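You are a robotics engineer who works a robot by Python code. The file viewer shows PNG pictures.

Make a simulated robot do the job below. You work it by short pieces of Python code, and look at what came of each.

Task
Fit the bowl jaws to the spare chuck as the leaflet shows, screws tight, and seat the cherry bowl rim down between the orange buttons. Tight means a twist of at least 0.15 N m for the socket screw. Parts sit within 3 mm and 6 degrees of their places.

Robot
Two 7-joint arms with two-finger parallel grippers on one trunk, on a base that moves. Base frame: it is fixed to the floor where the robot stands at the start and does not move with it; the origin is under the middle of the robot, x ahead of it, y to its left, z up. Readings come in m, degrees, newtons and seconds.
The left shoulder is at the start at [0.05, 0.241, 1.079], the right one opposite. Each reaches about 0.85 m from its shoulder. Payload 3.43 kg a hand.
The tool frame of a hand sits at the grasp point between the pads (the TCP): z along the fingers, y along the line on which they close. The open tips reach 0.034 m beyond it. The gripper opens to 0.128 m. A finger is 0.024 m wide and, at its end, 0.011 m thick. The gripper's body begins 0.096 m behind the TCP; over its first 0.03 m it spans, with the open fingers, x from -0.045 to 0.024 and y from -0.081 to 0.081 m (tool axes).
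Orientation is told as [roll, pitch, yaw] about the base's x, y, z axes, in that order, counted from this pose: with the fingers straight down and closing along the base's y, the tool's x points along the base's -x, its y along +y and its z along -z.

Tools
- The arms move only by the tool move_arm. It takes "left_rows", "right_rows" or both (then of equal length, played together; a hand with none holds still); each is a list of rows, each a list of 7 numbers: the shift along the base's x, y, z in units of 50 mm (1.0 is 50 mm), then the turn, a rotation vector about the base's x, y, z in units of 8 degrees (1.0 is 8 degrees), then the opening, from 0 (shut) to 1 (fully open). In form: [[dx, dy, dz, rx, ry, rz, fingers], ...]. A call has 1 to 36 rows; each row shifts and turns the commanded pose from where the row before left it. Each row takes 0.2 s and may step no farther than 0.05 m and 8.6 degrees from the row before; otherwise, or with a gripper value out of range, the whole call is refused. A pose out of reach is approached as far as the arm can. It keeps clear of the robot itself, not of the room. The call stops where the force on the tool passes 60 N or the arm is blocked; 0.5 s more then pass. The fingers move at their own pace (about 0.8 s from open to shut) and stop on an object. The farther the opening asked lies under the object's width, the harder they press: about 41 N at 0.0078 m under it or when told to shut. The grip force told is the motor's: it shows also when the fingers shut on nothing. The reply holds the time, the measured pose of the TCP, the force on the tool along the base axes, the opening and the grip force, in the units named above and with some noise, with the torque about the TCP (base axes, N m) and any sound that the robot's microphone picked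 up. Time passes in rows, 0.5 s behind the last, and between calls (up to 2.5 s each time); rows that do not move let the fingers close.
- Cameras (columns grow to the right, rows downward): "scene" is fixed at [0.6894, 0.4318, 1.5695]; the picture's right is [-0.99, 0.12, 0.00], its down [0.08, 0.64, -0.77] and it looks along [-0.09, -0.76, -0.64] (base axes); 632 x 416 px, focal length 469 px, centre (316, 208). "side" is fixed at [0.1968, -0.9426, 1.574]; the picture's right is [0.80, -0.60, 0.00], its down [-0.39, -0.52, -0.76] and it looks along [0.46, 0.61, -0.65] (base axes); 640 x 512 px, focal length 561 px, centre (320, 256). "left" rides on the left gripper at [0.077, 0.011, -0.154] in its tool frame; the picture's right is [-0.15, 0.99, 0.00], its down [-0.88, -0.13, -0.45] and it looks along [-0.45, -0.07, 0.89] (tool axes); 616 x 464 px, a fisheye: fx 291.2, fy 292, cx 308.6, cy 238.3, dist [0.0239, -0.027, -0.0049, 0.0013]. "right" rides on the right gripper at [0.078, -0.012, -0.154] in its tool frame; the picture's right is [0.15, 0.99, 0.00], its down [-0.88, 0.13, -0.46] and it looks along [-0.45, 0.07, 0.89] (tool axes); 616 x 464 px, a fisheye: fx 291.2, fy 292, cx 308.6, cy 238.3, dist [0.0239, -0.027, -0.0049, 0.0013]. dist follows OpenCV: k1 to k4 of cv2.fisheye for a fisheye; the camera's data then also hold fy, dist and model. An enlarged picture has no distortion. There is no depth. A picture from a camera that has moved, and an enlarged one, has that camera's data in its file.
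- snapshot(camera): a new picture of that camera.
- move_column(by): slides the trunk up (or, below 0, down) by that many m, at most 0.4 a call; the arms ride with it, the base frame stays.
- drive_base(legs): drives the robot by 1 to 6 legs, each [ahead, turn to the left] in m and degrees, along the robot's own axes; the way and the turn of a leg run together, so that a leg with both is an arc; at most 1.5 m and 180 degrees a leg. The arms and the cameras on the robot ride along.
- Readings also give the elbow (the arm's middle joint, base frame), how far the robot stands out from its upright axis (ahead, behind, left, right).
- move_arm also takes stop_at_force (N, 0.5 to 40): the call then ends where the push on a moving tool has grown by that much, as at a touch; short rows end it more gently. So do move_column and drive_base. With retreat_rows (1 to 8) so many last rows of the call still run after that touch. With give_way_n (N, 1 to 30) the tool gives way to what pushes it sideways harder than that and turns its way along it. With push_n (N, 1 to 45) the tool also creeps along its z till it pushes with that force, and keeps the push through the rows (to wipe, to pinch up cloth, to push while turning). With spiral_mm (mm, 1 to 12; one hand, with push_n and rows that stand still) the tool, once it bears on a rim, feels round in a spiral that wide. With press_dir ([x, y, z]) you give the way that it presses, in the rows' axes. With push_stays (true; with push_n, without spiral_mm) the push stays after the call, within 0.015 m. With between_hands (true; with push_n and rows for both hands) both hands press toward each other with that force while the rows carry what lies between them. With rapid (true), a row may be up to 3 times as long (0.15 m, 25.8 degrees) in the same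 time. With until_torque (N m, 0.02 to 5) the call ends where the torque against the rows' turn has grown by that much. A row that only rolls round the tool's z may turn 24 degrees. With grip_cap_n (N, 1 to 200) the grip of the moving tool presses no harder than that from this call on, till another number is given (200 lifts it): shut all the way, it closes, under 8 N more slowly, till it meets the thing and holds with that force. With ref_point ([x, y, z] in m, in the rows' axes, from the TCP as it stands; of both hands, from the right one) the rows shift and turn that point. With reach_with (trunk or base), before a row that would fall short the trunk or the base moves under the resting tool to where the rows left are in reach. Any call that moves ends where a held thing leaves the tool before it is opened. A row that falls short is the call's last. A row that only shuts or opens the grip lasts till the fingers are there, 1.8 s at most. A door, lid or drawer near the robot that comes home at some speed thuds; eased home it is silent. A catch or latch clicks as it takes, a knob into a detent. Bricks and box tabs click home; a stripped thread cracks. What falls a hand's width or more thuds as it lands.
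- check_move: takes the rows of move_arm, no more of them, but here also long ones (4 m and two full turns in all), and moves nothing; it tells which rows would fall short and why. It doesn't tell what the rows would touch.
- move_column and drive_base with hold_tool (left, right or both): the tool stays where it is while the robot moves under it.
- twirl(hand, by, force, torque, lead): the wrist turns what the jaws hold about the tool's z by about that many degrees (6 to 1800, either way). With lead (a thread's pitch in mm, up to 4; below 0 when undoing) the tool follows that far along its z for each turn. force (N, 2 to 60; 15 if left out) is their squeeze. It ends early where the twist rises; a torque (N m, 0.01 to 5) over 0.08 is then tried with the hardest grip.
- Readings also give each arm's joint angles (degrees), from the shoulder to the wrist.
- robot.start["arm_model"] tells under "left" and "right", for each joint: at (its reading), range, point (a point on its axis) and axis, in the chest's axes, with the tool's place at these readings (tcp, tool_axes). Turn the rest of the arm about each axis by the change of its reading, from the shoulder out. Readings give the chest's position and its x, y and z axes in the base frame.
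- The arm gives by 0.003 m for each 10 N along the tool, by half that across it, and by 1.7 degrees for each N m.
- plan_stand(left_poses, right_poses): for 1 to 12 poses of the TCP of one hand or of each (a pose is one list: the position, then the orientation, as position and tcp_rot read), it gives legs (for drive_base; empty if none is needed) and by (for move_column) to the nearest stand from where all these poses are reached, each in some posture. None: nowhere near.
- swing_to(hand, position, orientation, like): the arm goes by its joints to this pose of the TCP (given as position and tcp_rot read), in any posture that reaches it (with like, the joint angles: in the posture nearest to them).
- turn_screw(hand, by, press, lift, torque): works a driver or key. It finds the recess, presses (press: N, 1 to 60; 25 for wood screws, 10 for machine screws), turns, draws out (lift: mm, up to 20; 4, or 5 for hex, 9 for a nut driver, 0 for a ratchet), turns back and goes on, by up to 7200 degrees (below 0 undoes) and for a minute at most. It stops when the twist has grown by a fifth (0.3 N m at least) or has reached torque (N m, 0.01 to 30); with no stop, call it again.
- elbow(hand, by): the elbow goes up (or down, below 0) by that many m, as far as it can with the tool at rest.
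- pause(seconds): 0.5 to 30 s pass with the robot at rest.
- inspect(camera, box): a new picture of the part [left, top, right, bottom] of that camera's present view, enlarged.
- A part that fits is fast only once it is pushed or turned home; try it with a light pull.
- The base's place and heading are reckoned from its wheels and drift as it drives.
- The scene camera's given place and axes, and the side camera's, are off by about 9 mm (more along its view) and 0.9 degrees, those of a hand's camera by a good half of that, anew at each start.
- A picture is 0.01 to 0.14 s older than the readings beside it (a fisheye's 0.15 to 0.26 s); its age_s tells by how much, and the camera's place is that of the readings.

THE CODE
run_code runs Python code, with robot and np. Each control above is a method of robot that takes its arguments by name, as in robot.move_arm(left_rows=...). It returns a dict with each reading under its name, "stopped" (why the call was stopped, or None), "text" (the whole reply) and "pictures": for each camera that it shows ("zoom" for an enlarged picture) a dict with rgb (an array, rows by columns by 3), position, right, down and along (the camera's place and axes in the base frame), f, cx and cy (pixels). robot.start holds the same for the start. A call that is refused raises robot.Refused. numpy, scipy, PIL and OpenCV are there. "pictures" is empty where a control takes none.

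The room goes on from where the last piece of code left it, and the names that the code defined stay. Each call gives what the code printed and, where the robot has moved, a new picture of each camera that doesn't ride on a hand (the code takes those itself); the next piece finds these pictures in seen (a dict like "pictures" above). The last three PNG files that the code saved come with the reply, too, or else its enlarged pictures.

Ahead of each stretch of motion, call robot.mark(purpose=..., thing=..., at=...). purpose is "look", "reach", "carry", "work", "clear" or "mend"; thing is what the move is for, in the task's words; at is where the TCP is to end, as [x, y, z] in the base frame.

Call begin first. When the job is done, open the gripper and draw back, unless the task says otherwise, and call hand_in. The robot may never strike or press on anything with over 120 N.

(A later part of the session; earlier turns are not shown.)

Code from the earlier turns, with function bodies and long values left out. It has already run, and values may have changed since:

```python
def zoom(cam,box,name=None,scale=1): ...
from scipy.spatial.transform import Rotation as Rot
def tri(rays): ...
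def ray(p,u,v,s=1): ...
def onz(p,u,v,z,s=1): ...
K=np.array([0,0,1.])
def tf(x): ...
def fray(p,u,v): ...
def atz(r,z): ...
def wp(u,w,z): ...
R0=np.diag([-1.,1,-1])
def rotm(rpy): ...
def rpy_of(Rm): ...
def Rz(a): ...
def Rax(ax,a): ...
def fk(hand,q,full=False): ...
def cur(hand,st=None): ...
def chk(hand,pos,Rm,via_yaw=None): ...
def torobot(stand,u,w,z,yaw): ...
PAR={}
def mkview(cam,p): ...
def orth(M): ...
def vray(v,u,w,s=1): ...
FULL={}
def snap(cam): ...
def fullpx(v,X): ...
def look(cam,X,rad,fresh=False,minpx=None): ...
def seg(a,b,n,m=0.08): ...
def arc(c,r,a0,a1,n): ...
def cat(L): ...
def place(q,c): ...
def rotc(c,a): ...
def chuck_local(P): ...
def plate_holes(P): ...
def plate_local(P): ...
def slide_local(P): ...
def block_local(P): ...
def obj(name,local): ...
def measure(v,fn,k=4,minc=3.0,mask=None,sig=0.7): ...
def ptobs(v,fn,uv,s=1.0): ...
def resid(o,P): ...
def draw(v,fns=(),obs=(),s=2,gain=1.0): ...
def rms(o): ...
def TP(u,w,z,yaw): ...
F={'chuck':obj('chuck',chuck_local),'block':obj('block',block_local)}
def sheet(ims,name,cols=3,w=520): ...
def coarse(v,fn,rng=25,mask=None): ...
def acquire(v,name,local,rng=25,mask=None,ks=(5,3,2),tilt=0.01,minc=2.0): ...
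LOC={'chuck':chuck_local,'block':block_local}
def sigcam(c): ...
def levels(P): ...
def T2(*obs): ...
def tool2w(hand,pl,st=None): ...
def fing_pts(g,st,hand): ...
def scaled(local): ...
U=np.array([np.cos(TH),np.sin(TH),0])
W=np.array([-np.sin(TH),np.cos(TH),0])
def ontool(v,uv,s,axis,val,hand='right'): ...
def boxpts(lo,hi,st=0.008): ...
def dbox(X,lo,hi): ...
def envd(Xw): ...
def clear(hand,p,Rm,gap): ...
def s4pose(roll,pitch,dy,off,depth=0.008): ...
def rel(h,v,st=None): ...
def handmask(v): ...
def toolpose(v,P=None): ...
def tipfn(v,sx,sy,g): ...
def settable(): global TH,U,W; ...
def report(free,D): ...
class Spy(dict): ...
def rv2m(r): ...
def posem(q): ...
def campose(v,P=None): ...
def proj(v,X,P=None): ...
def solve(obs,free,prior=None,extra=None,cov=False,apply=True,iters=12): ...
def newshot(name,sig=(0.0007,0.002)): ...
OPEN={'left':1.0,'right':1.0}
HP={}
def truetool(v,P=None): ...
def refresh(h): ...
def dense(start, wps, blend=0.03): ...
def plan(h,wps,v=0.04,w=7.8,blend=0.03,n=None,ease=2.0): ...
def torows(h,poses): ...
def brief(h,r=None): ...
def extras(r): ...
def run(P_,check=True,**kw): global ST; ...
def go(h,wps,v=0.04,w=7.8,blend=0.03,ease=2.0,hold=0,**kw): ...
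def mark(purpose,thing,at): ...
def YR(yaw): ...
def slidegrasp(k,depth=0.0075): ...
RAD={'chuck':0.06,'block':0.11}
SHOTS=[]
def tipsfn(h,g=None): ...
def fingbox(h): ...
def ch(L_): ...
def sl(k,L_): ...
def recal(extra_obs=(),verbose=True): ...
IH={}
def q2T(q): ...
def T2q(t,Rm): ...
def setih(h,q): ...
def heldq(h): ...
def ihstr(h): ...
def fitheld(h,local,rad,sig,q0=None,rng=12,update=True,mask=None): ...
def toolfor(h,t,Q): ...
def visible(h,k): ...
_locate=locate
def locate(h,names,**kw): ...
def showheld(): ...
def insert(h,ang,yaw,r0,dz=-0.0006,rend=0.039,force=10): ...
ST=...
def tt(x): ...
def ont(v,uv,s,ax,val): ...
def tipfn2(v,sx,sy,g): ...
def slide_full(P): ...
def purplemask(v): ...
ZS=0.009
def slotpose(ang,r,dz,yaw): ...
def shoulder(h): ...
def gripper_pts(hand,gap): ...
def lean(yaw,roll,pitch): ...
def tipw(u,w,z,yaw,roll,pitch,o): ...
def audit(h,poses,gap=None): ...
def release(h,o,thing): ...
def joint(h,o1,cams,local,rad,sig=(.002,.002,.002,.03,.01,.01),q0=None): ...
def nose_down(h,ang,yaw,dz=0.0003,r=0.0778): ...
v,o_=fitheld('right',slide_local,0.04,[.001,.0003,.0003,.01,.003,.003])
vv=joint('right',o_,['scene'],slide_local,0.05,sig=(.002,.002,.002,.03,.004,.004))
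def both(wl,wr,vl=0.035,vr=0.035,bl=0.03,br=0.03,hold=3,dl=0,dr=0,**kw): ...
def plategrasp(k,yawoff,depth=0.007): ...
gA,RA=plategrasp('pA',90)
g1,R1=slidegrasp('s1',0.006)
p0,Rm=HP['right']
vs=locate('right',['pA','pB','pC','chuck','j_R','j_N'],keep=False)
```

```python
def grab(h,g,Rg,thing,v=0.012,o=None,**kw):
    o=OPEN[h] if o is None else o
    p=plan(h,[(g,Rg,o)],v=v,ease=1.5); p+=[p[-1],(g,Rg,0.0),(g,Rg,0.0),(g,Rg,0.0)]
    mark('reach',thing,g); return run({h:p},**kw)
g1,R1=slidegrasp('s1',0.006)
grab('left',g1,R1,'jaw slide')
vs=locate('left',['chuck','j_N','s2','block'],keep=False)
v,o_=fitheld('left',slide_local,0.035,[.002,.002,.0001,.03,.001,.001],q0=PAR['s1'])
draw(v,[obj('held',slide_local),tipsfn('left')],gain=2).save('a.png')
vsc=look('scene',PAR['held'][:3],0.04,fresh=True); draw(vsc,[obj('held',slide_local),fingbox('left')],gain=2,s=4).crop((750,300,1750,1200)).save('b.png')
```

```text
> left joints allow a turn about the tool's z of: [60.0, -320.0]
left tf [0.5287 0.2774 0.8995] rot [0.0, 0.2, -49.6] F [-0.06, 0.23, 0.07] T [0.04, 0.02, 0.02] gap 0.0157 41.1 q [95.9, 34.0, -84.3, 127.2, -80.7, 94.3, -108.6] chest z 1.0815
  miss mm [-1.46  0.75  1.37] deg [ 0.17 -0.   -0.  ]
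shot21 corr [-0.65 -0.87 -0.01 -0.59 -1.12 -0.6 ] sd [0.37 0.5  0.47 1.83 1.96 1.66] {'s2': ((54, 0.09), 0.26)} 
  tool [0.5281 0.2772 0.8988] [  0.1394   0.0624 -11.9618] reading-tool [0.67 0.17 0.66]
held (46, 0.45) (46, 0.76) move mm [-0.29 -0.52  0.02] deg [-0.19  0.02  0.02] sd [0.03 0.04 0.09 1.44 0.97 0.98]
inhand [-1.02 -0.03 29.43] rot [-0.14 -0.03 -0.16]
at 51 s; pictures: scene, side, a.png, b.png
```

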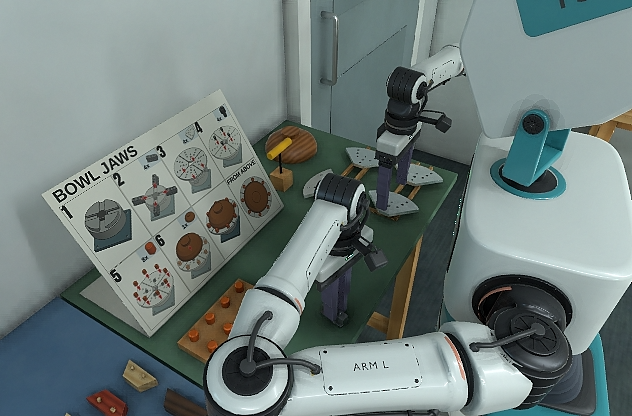

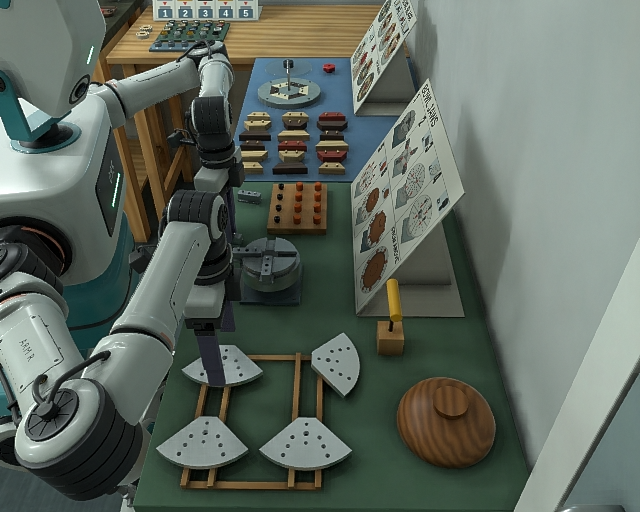

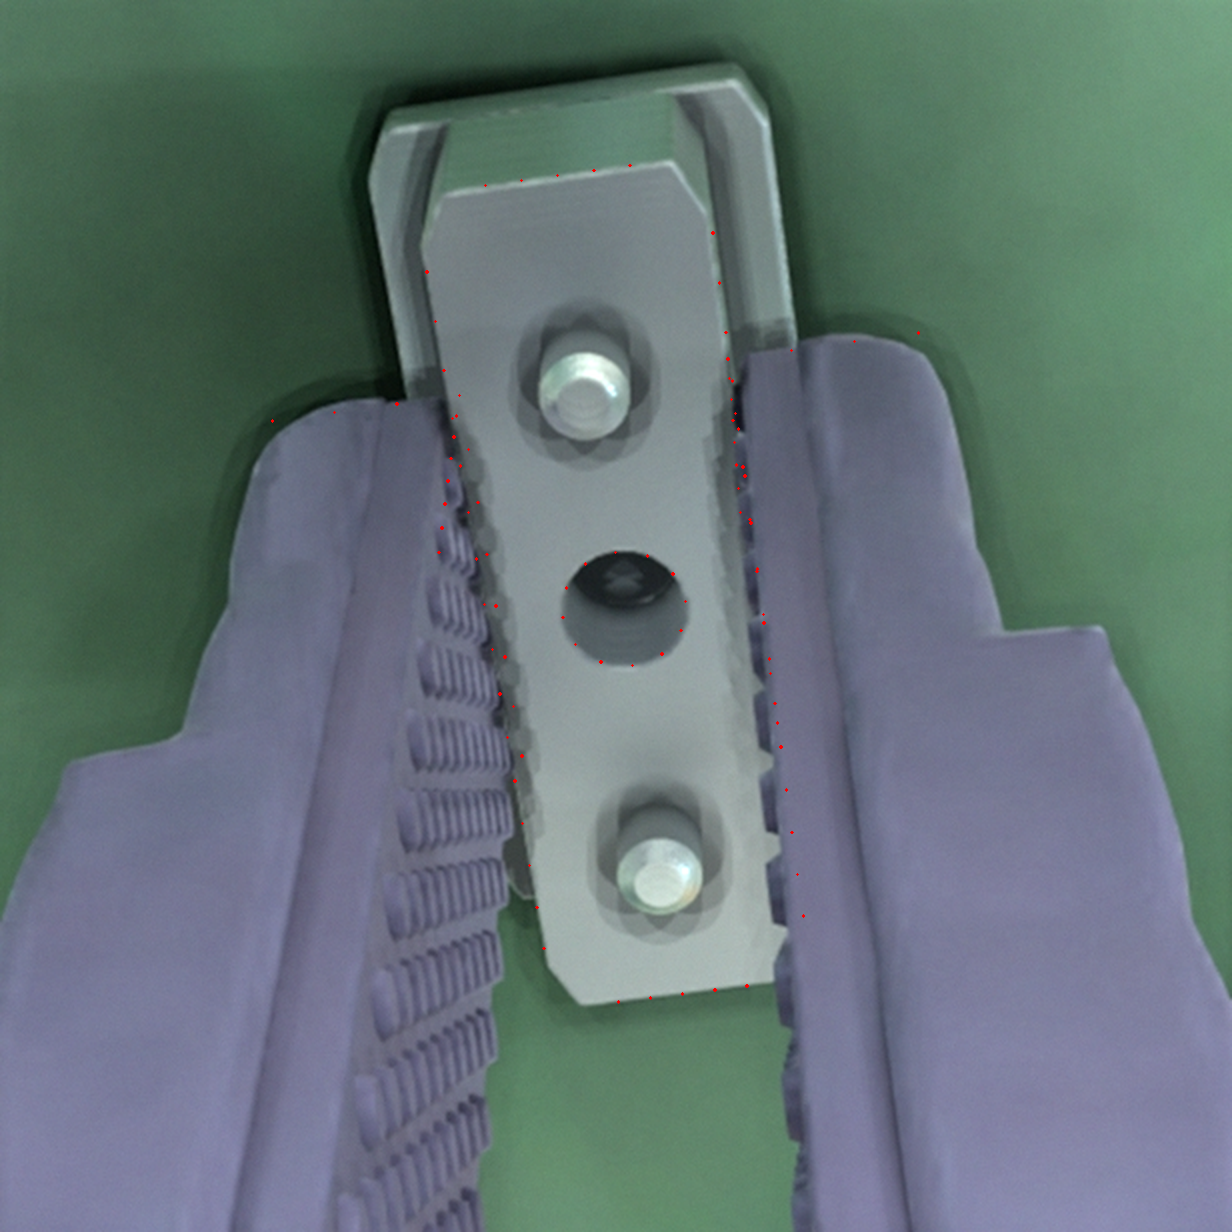

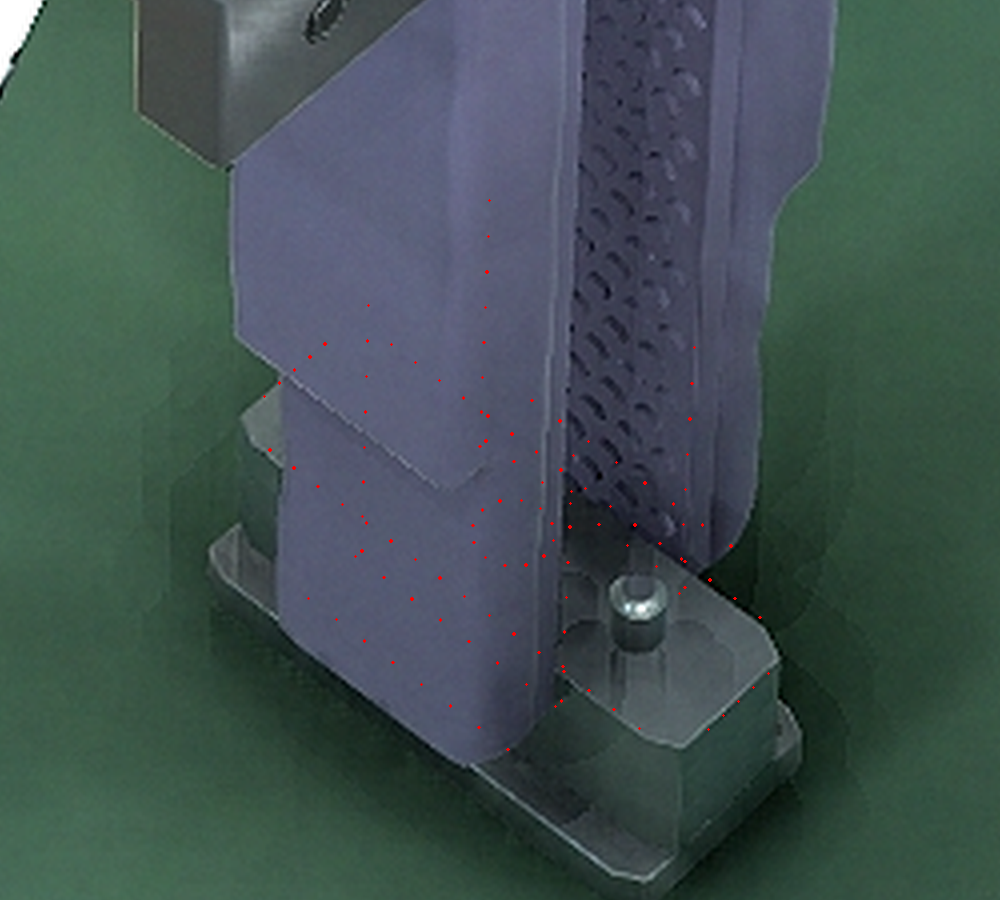

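```python
hv=toolfor('left',*slotpose(0,0.026+0.0535,0.004,0)); p0,Rm=HP['left']
mark('carry','jaw slide',toolfor('left',*slotpose(0,0.04,0,0))[0])
go('left',[(p0+K*0.05+U*0.01,Rm,0),(hv[0]+K*0.025+W*0.05,hv[1],0),(hv[0]+K*0.018,hv[1],0),(hv[0],hv[1],0)],v=0.035,blend=[0.04,0.03,0.012],hold=3)
# slides now in the chuck hide parts of its edges
def chuck_vis(P):
    c=chuck_local(P); X=c[0]; keep=np.ones(len(X),bool)
    for a in FILLED:
        Y=X@Rz(a); keep&=~((Y[:,0]>0.011)&(np.abs(Y[:,1])<0.0095))
    return c[0][keep],c[1][keep]
FILLED=[-90,180]; LOC['chuck']=chuck_vis
vs=locate('left',['chuck','j_N','j_R','s2','block','pD'],keep=False)
v,o_=fitheld('left',slide_local,0.035,[.001,.0003,.0003,.01,.003,.003]); showheld()
draw(v,[obj('held',slide_local),F['chuck']],gain=2.5).save('a.png')
vsd=look('side',PAR['held'][:3],0.05,fresh=True); draw(vsd,[obj('held',slide_local),F['chuck']],gain=2).save('b.png')
```

```text
> left joints allow a turn about the tool's z of: [50.0, -300.0]
left tf [0.7068 0.1475 0.9661] rot [-0.1, 0.1, -37.5] F [-0.11, -0.3, -1.4] T [-0.02, 0.01, 0.02] gap 0.0157 41.5 q [102.9, -1.6, -84.9, 67.4, -79.7, 99.2, -119.8] chest z 1.0813
  miss mm [-0.44 -0.39  0.67] deg [-0.08  0.37  0.17]
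shot22 corr [ 0.98 -0.56 -1.29 -1.7  -2.37 -0.2 ] sd [0.08 0.04 0.04 0.17 0.37 0.12] {'chuck': ((112, 0.36), 0.42), 'j_N': ((54, 0.14), 0.76), 'j_R': ((54, 0.1), 0.43), 'block': ((61, 0.07), 0.15), 'pD': ((169, 0.09), 0.11)} 
  tool [0.7068 0.1499 0.9667] [-0.144   0.1106  0.3144] reading-tool [-0.   -2.38 -0.55]
held (33, 0.24) (33, 0.37) move mm [-0.02  0.08  0.26] deg [-0.04  0.04  0.09] sd [0.06 0.06 0.2  1.49 2.78 2.62]
inhand [-1.01  0.04 29.17] rot [-0.17  0.07 -0.19]
held rel chuck [80.5712 -0.2984 12.8578] yaw 0.12063710128409451 tilt(u,w) [-0.3103  0.1777]
at 54 s; pictures: scene, side, a.png, b.png
```

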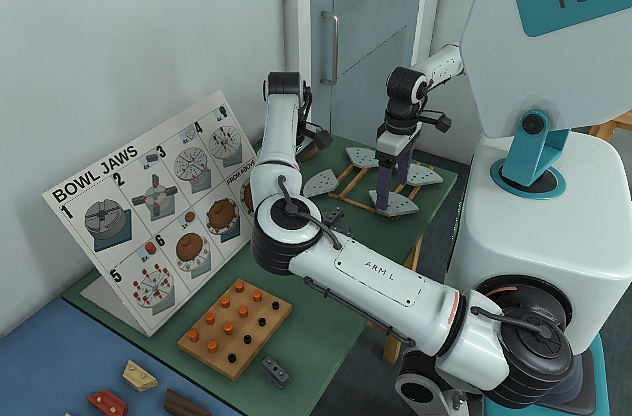

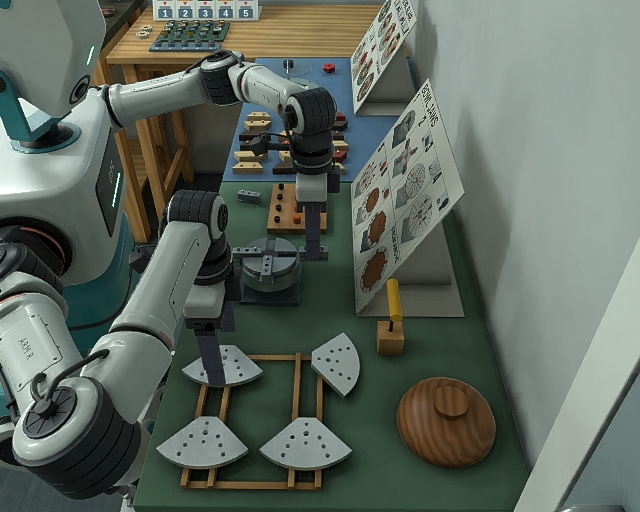

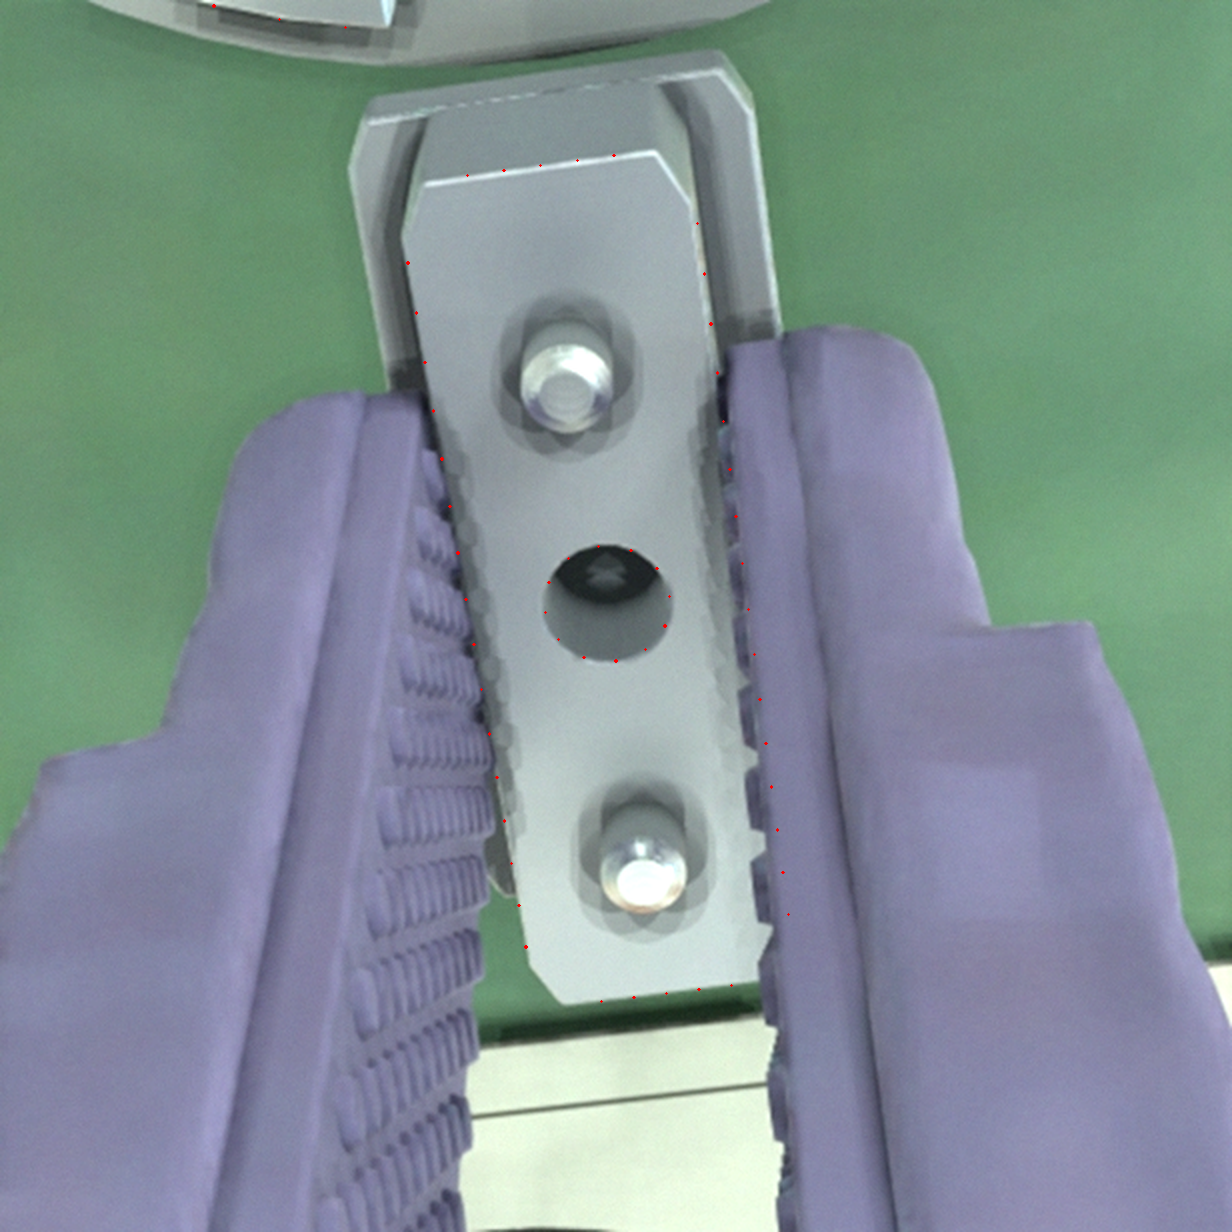

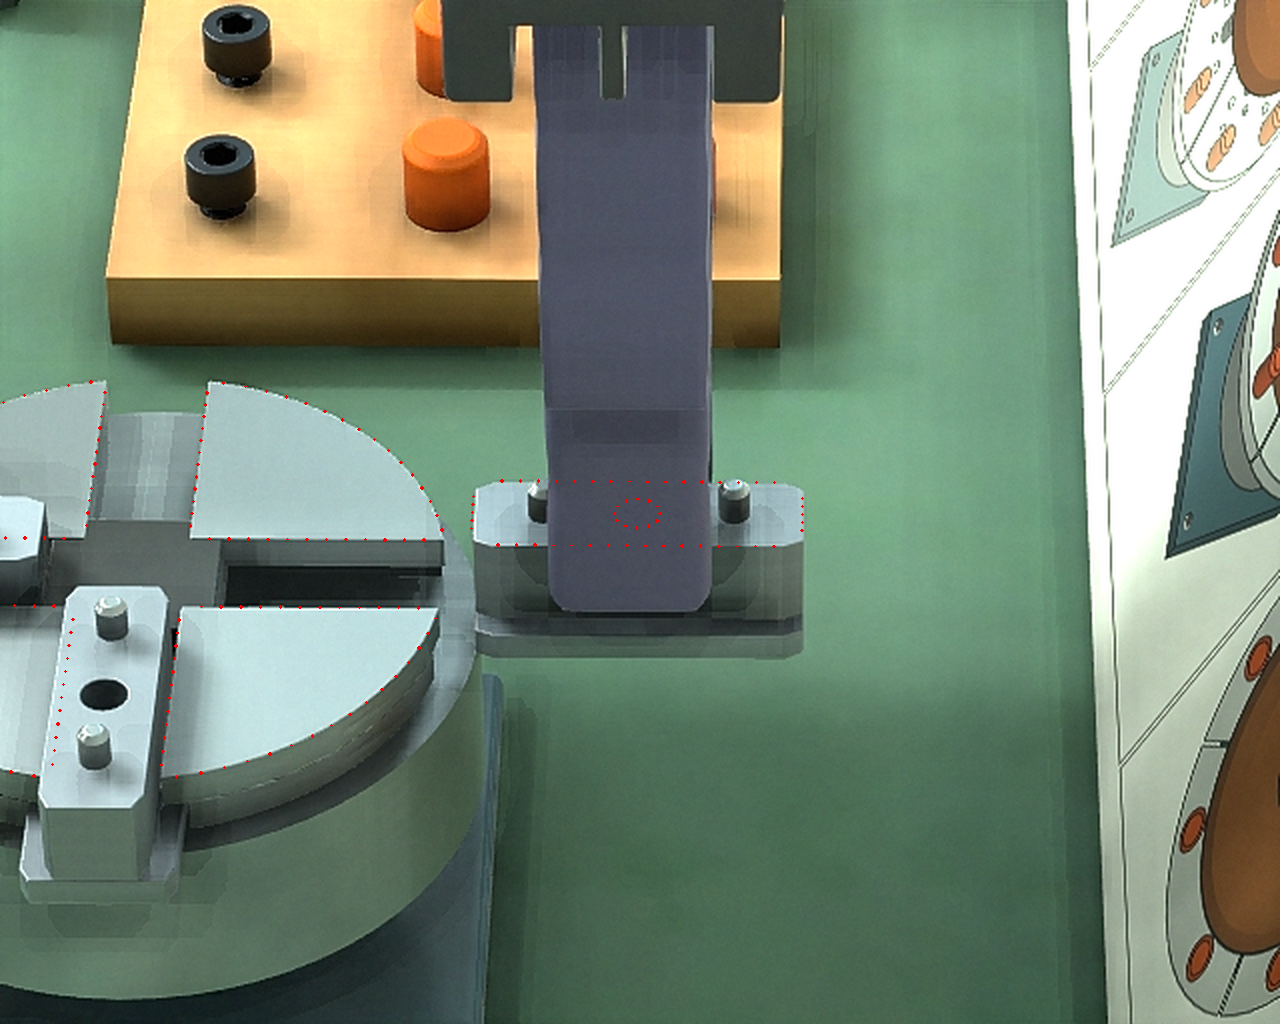

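```python
def insert2(h,ang,yaw,dz=-0.0003,rend=0.0383,force=12):
    q=heldq(h); r0=np.linalg.norm((q[:3]-PAR['chuck'][:3])[:2]); z0=q[2]-PAR['chuck'][2]-ZS
    seq=[((r0+0.0778)/2,z0*0.85),(0.0778,z0*0.5),(0.0777,z0*0.15),(0.0776,dz),(0.0773,dz),(0.0765,dz),(0.0753,dz),(0.0738,dz),(0.072,dz),(0.0695,dz)]
    r=0.0695
    while r>0.049: r-=0.004; seq.append((r,dz))
    while r>rend+0.0005: r-=0.002 if r>0.0435 else 0.001; seq.append((r,dz))
    poses=[toolfor(h,*slotpose(ang,r,z,yaw))+(0,) for r,z in seq]
    mark('work','jaw slide',toolfor(h,*slotpose(ang,0.04,dz,yaw))[0])
    return run({h:poses+[poses[-1]]*2},stop_at_force=force)
insert2('left',0,0)
FILLED=[-90,180,0]
vs=locate('left',['chuck','j_N','j_R','s2','block','pD'],keep=False)
v,o_=fitheld('left',slide_local,0.035,[.001,.0003,.0003,.01,.003,.003]); showheld()
vsd=look('side',PAR['held'][:3],0.05,fresh=True); draw(vsd,[obj('held',slide_local),F['chuck']],gain=2).save('b.png')
```

```text
> left joints allow a turn about the tool's z of: [60.0, -310.0]
left tf [0.666  0.1482 0.9635] rot [0.3, -0.5, -37.3] F [1.6, -1.08, -0.05] T [-0.05, -0.02, -0.02] gap 0.0157 40.7 q [102.8, 2.5, -84.1, 80.4, -78.7, 98.4, -110.8] chest z 1.0813
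  miss mm [-1.38 -0.64  1.4 ] deg [-0.11 -0.17  0.08]
shot23 corr [ 2.09 -0.96 -1.6  -1.27 -1.3   0.37] sd [0.07 0.03 0.05 0.17 0.38 0.13] {'chuck': ((79, 0.14), 0.25), 'j_N': ((54, 0.3), 0.79), 'j_R': ((54, 0.18), 0.66), 'block': ((62, 0.09), 0.48), 'pD': ((169, 0.1), 0.11)} 
  tool [0.6658 0.1499 0.9624] [ 0.1667 -0.3709  0.2979] reading-tool [ 0.18 -1.68  1.07]
held (33, 0.26) (33, 0.55) move mm [-0.08 -0.04  0.03] deg [0.01 0.11 0.16] sd [0.06 0.06 0.2  1.48 2.78 2.62]
inhand [-0.92  0.   29.14] rot [-0.18  0.26 -0.18]
held rel chuck [39.7119 -0.1638  8.6771] yaw 0.11384566737174912 tilt(u,w) [-0.0086 -0.1113]
at 59 s; pictures: scene, side, b.png
```

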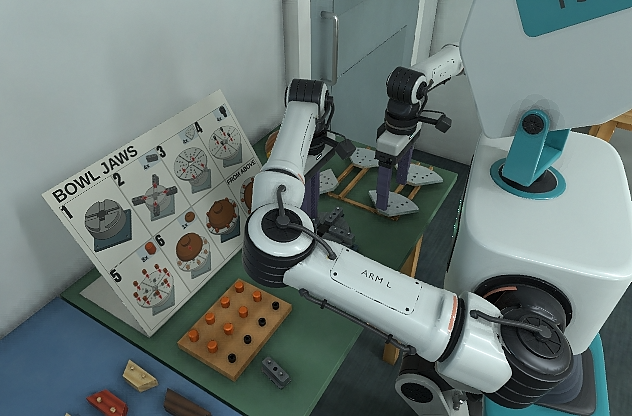

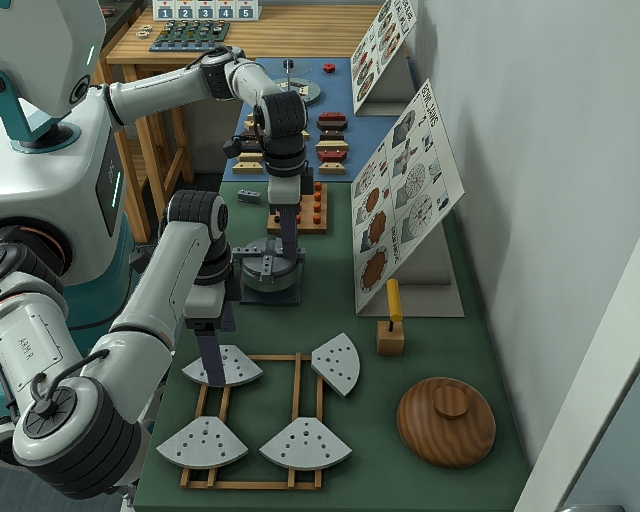

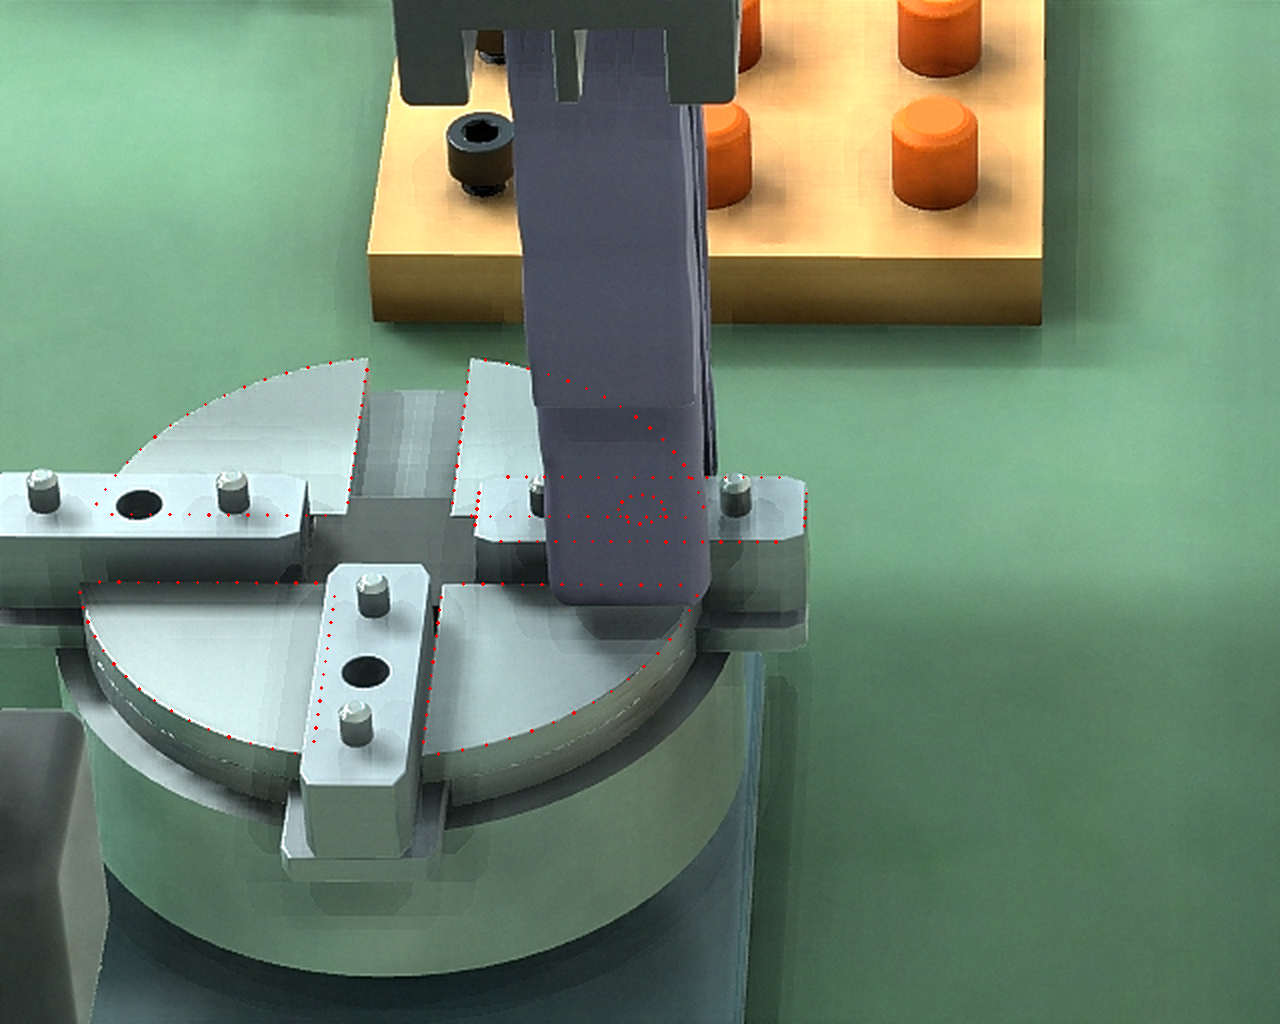

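```python
PAR['j_F']=PAR['held'].copy(); PAR['j_F'][4:]=0; LOC['j_F']=slide_local; RAD['j_F']=0.035
release('left',0.24,'jaw slide')
g2,R2=slidegrasp('s2',0.0068); p0,Rm=HP['left']
mark('reach','last jaw slide',g2)
go('left',[(p0+K*0.035,Rm,0.25),(g2+K*0.07-W*0.04+U*0.015,R2,0.27),(g2+K*0.026,R2,0.27)],blend=[0.025,0.04],hold=3)
vs=locate('left',['s2','block'],keep=True)
g2,R2=slidegrasp('s2',0.0068)
grab('left',g2,R2,'last jaw slide')
vs=locate('left',['block'],keep=False)
v,o_=fitheld('left',slide_local,0.035,[.002,.002,.0001,.03,.001,.001],q0=PAR['s2'])
draw(v,[obj('held',slide_local),tipsfn('left')],gain=2).save('a.png')
```

```text
> left joints allow a turn about the tool's z of: [60.0, -310.0]
left tf [0.664  0.15   0.9623] rot [0.3, -0.5, -37.3] F [0.81, -0.62, 0.12] T [-0.03, 0.04, 0.02] gap 0.0307 0.1 q [102.8, 2.7, -84.1, 80.9, -78.7, 98.4, -110.6] chest z 1.0813
  miss mm [-2.69 -0.39  1.34] deg [ 0.12  0.04 -0.07]
  > left joints allow a turn about the tool's z of: [30.0, -310.0]
left tf [0.5516 0.4302 0.9224] rot [0.3, 0.1, -51.7] F [-0.1, 0.02, -0.4] T [0.0, 0.0, 0.01] gap 0.0338 0.0 q [98.0, 60.1, -82.3, 122.7, -78.7, 100.4, -140.7] chest z 1.0759
  miss mm [-3.4   0.39  0.46] deg [ 0.32 -0.09 -0.24]
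shot24 corr [ 0.22  0.1  -0.26 -0.87 -1.86  2.3 ] sd [0.46 0.43 0.33 2.2  2.23 1.03] {'s2': ((54, 0.14), 0.27)} 
  tool [0.5513 0.4312 0.9229] [  0.3254   0.0886 -13.9408] reading-tool [ 0.31 -1.03 -0.52]
  > left joints allow a turn about the tool's z of: [30.0, -310.0]
left tf [0.5547 0.4283 0.8967] rot [0.0, 0.1, -51.8] F [0.0, 0.03, 0.03] T [0.02, 0.0, 0.01] gap 0.0157 41.0 q [93.8, 60.4, -84.2, 123.4, -83.3, 96.5, -141.1] chest z 1.0827
  miss mm [ 0.05 -1.55 -2.16] deg [ 0.05  0.25 -0.25]
Traceback (most recent call last):
  File "code55", line 10, in <module>
    vs=locate('left',['block'],keep=False)
  File "code31", line 9, in locate
    snap(h); return _locate(h,[k for k in names if visible(h,k)],**kw)
                    ~~~~~~~^^^^^^^^^^^^^^^^^^^^^^^^^^^^^^^^^^^^^^^^^^^
  File "code26", line 13, in locate
    HP[h]=truetool(v); rel(h,v)
                   ^
UnboundLocalError: cannot access local variable 'v' where it is not associated with a value
at 65 s; pictures: scene, side, 472_zoom.png
```

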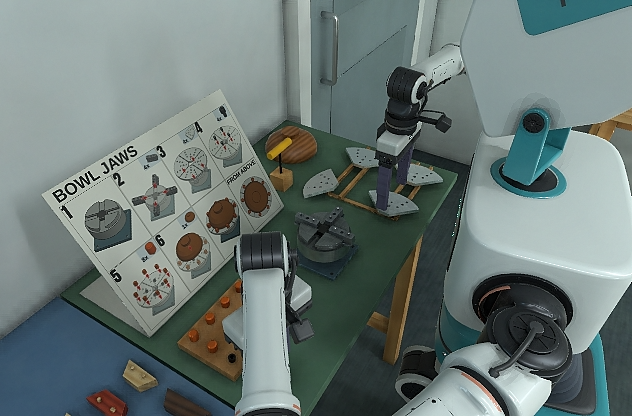

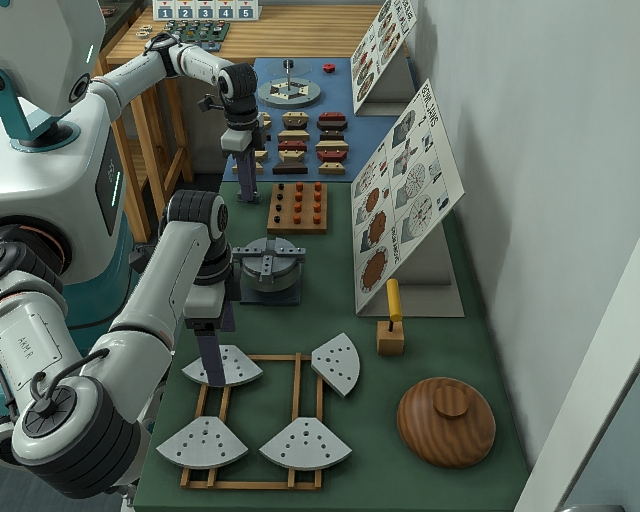

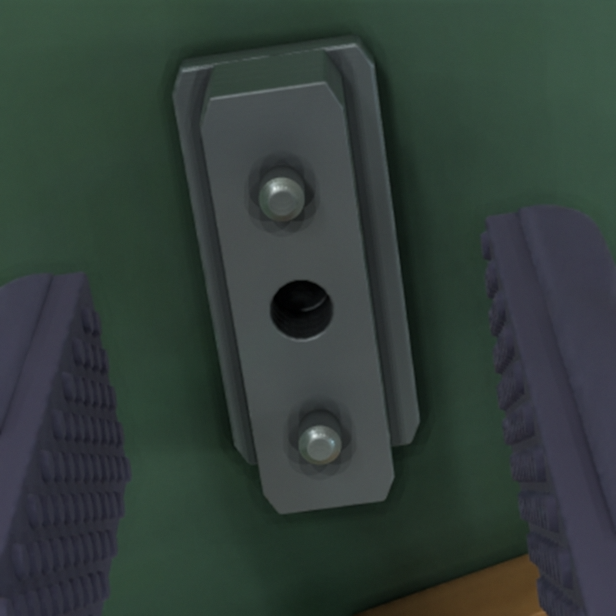

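```python
def locate(h,names,**kw):
    snap(h); names=[k for k in names if visible(h,k)]
    if not names:
        nm=newshot('shot%d'%len(SHOTS)); SHOTS.append(dict(h=h,name=nm,obs=[],vs={},st=ST)); HP[h]=truetool(FULL[h]); print('no landmarks'); return {}
    return _locate(h,names,**kw)
def release(h,o,thing):
    p,Rm=HP[h]; mark('clear',thing,p); return run({h:[(p,Rm,o)]},check=False)
locate('left',['block'],keep=False)
v,o_=fitheld('left',slide_local,0.035,[.002,.002,.001,.03,.002,.002],q0=PAR['s2'])
draw(v,[obj('held',slide_local),tipsfn('left')],gain=2).save('a.png')
hv=toolfor('left',*slotpose(90,0.026+0.0535,0.004,90)); p0,Rm=HP['left']
print('tips under slide top',34-IH['left'][0][2]*1000)
mark('carry','last jaw slide',toolfor('left',*slotpose(90,0.04,0,90))[0])
go('left',[(p0+K*0.05,Rm,0),(hv[0]+K*0.012+W*0.03,Rz(-12)@hv[1],0),(hv[0],hv[1],0)],v=0.035,blend=[0.04,0.02],hold=3)
vs=locate('left',['chuck','j_N','j_R','j_F','block','pD'],keep=False)
v,o_=fitheld('left',slide_local,0.035,[.001,.0003,.0005,.01,.003,.003]); showheld()
draw(v,[obj('held',slide_local),F['chuck']],gain=2.5).save('a.png')
vsd=look('side',PAR['held'][:3],0.05,fresh=True); draw(vsd,[obj('held',slide_local),F['chuck']],gain=2).save('b.png')
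```

```text
no landmarks
held (40, 0.31) (40, 0.42) move mm [-0.93 -1.44 -1.59] deg [-0.32  0.08  0.07] sd [0.04 0.08 0.22 1.53 1.94 1.95]
inhand [ 0.89 -0.06 26.64] rot [ 0.16 -0.09 -0.07]
tips under slide top 7.362916076016461
  > left joints allow a turn about the tool's z of: [150.0, -230.0]
left tf [0.6271 0.2303 0.9669] rot [-0.2, 0.1, 52.6] F [-0.44, -0.27, -1.35] T [-0.01, 0.0, 0.0] gap 0.0157 40.7 q [109.0, 19.5, -89.6, 98.4, -71.4, 93.7, -20.7] chest z 1.0792
  miss mm [0.06 1.01 2.36] deg [-0.24  0.02  0.05]
shot27 corr [ 0.82 -0.69 -0.74 -1.7   1.29 -0.17] sd [0.26 0.25 0.06 1.29 1.3  0.25] {'chuck': ((88, 0.25), 0.29), 'j_N': ((54, 0.19), 0.39), 'j_F': ((54, 0.12), 0.21)} 
  tool [0.6282 0.2312 0.9657] [-0.2879  0.419  90.1158] reading-tool [-1.11 -0.97  1.18]
held (39, 0.47) (39, 1.12) move mm [-0.16 -0.09  0.42] deg [-0.16 -0.23  0.15] sd [0.07 0.06 0.23 1.61 2.72 2.84]
inhand [ 0.97  0.1  26.21] rot [ 0.13  0.18 -0.23]
held rel chuck [ 1.0436 79.8981 14.8902] yaw 89.88329412347787 tilt(u,w) [-0.6017 -0.1548]
at 69 s; pictures: scene, side, a.png, b.png
```

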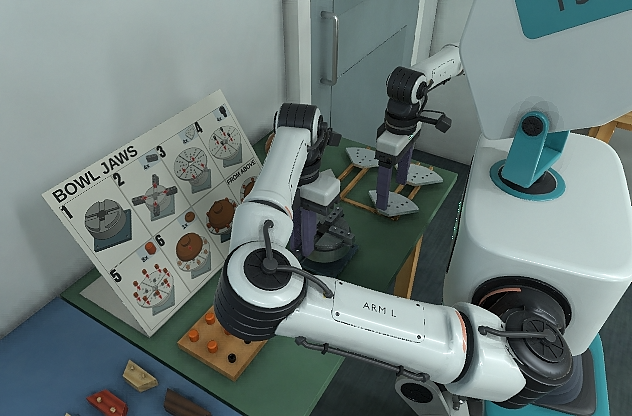

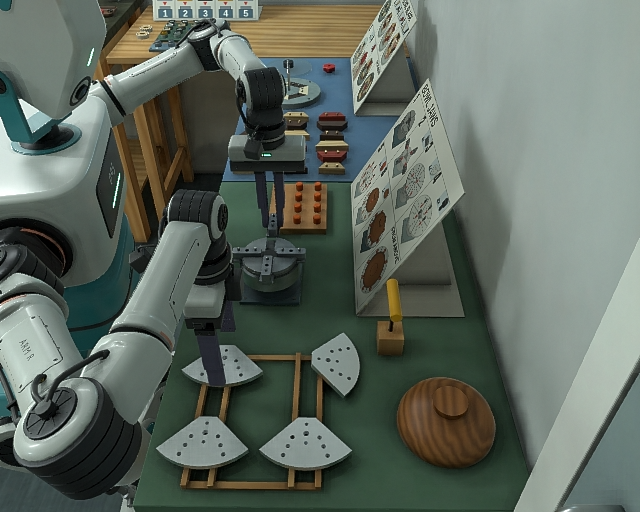

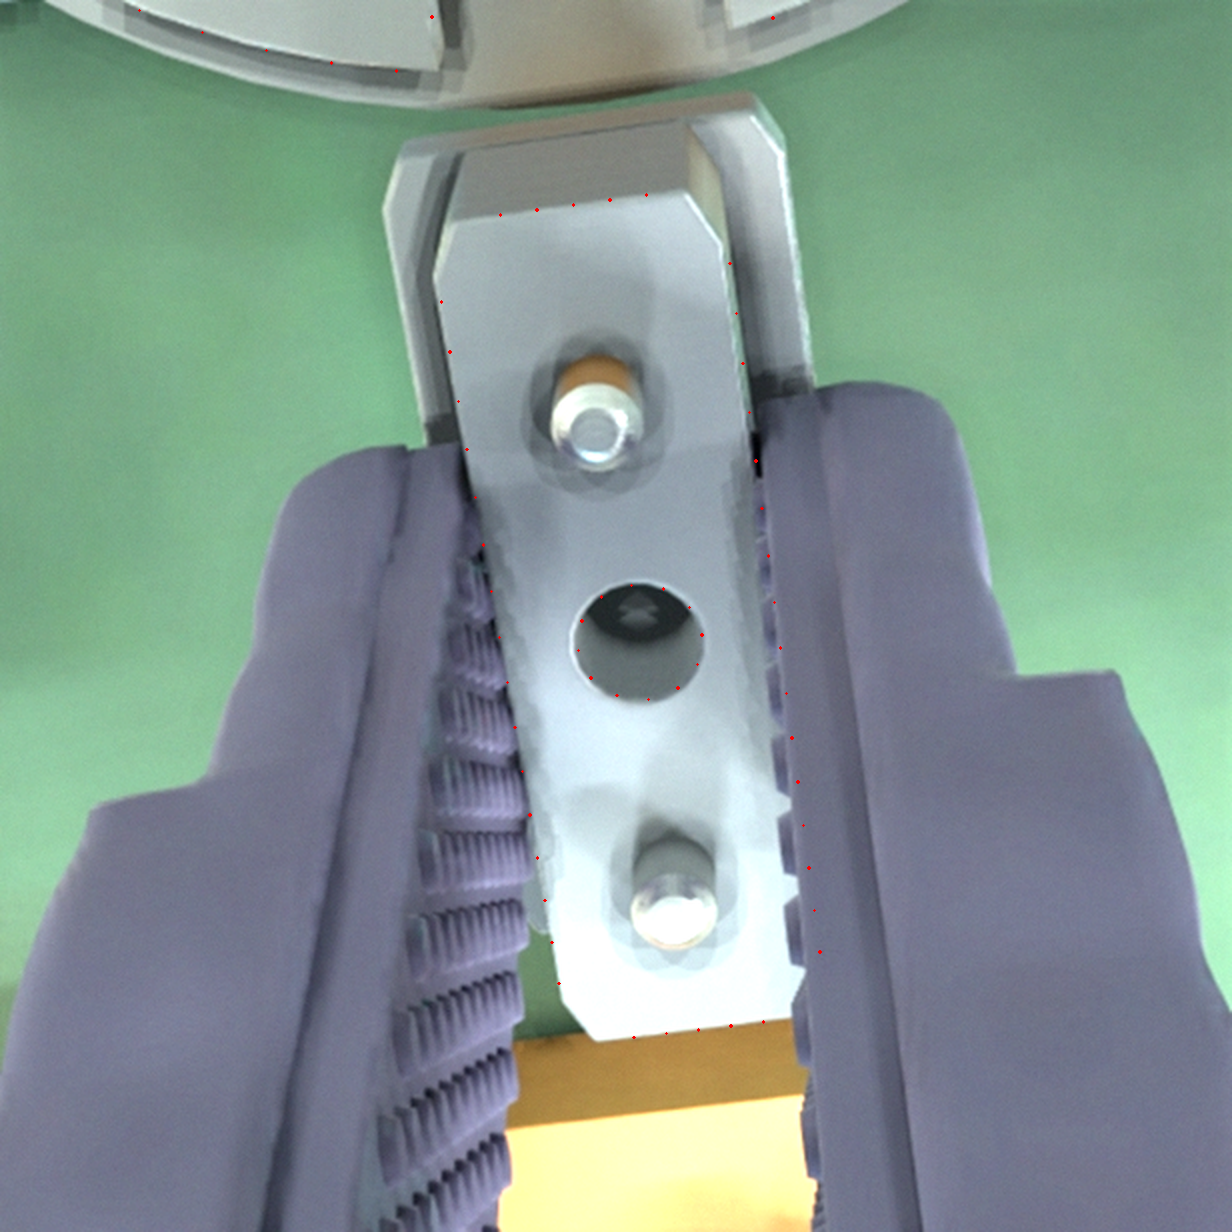

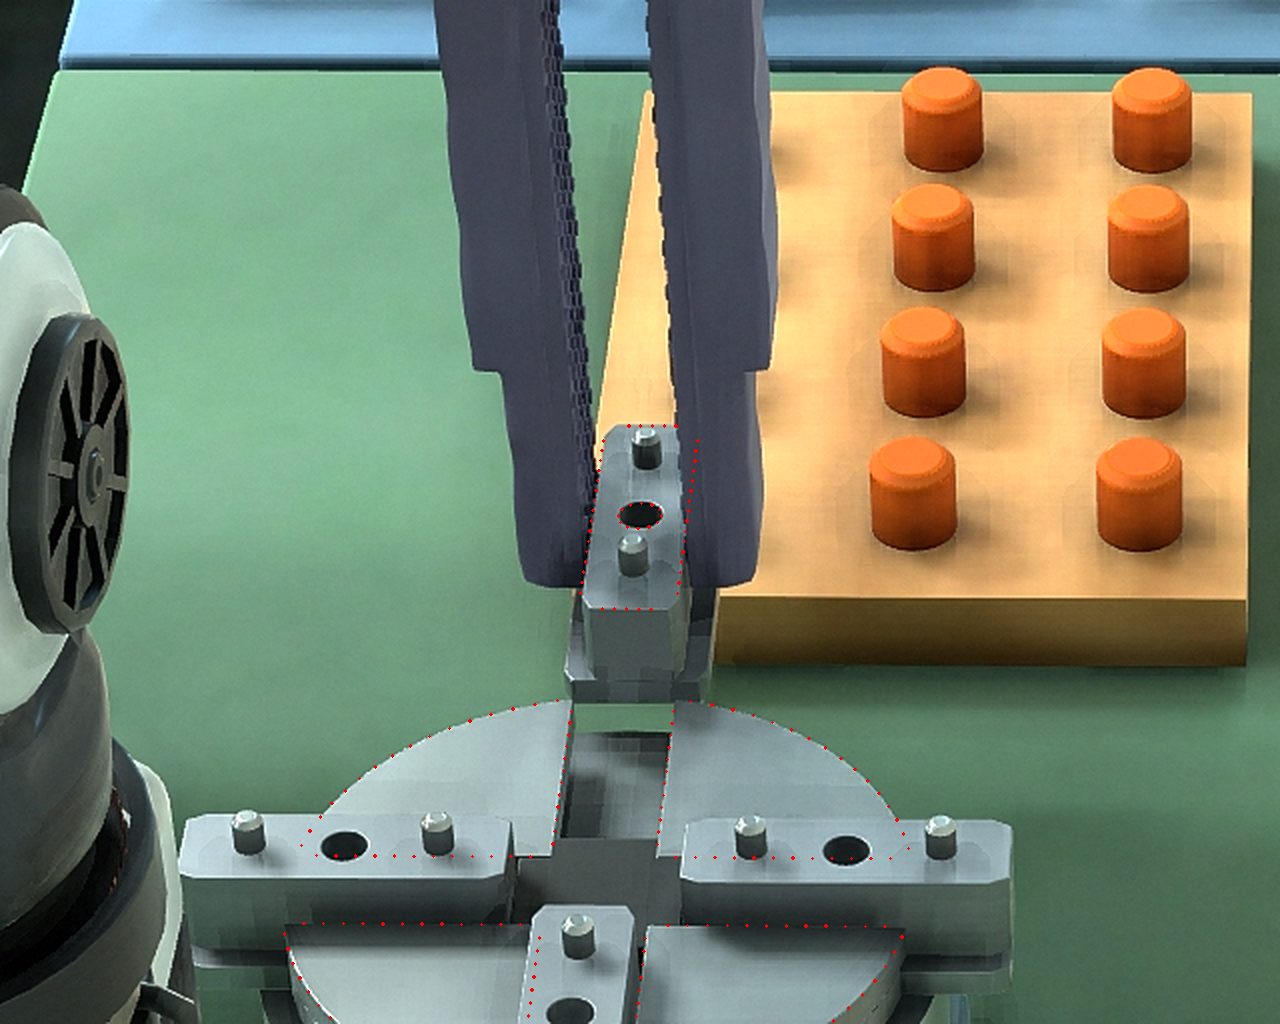

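```python
joint('left',o_,['side'],slide_local,0.05,sig=(.002,.002,.002,.01,.003,.003))
insert2('left',90,90)
FILLED=[-90,180,0,90]
vs=locate('left',['chuck','j_N','j_R','j_F','block','pD'],keep=False)
v,o_=fitheld('left',slide_local,0.035,[.001,.0003,.0003,.01,.003,.003]); showheld()
vsd=look('side',PAR['chuck'][:3],0.05,fresh=True); draw(vsd,[obj('held',slide_local)],gain=2).save('b.png')
```

```text
joint [(39, 1.11), (39, 0.65)] [0.03 0.03 0.07 1.42 2.22 2.55]
held rel chuck [ 1.1151 79.8759 14.9855] yaw 90.13093677418546 tilt(u,w) [-0.5231 -0.1659]
inhand [ 1.    0.03 26.12] rot [0.12 0.1  0.01]
  > left joints allow a turn about the tool's z of: [150.0, -230.0]
left tf [0.6278 0.1899 0.9614] rot [0.2, -0.5, 52.4] F [-0.05, 2.39, -0.25] T [0.05, -0.01, -0.01] gap 0.0157 40.7 q [109.2, 12.3, -90.5, 94.5, -71.0, 92.4, -18.0] chest z 1.0792
  miss mm [-0.47  0.72  1.46] deg [0.25 0.06 0.02]
shot28 corr [ 0.72 -0.35 -1.28 -0.18 -1.79  2.  ] sd [0.18 0.22 0.06 1.17 0.97 0.24] {'chuck': ((56, 0.16), 0.35), 'j_N': ((54, 0.35), 1.08), 'j_R': ((54, 0.26), 0.32), 'j_F': ((54, 0.25), 0.94)} 
  tool [0.6275 0.1907 0.9597] [-0.01   -0.3189 90.122 ] reading-tool [ 0.24 -0.78  1.68]
held (41, 0.54) (41, 1.0) move mm [-0.06 -0.13  0.16] deg [-0.16 -0.21  0.13] sd [0.06 0.06 0.19 1.59 2.61 2.79]
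inhand [ 1.13  0.08 25.96] rot [ 0.1   0.35 -0.14]
held rel chuck [ 0.2833 39.5111  9.1275] yaw 89.98197234205749 tilt(u,w) [-0.0313  0.0912]
at 74 s; pictures: scene, side, b.png
```

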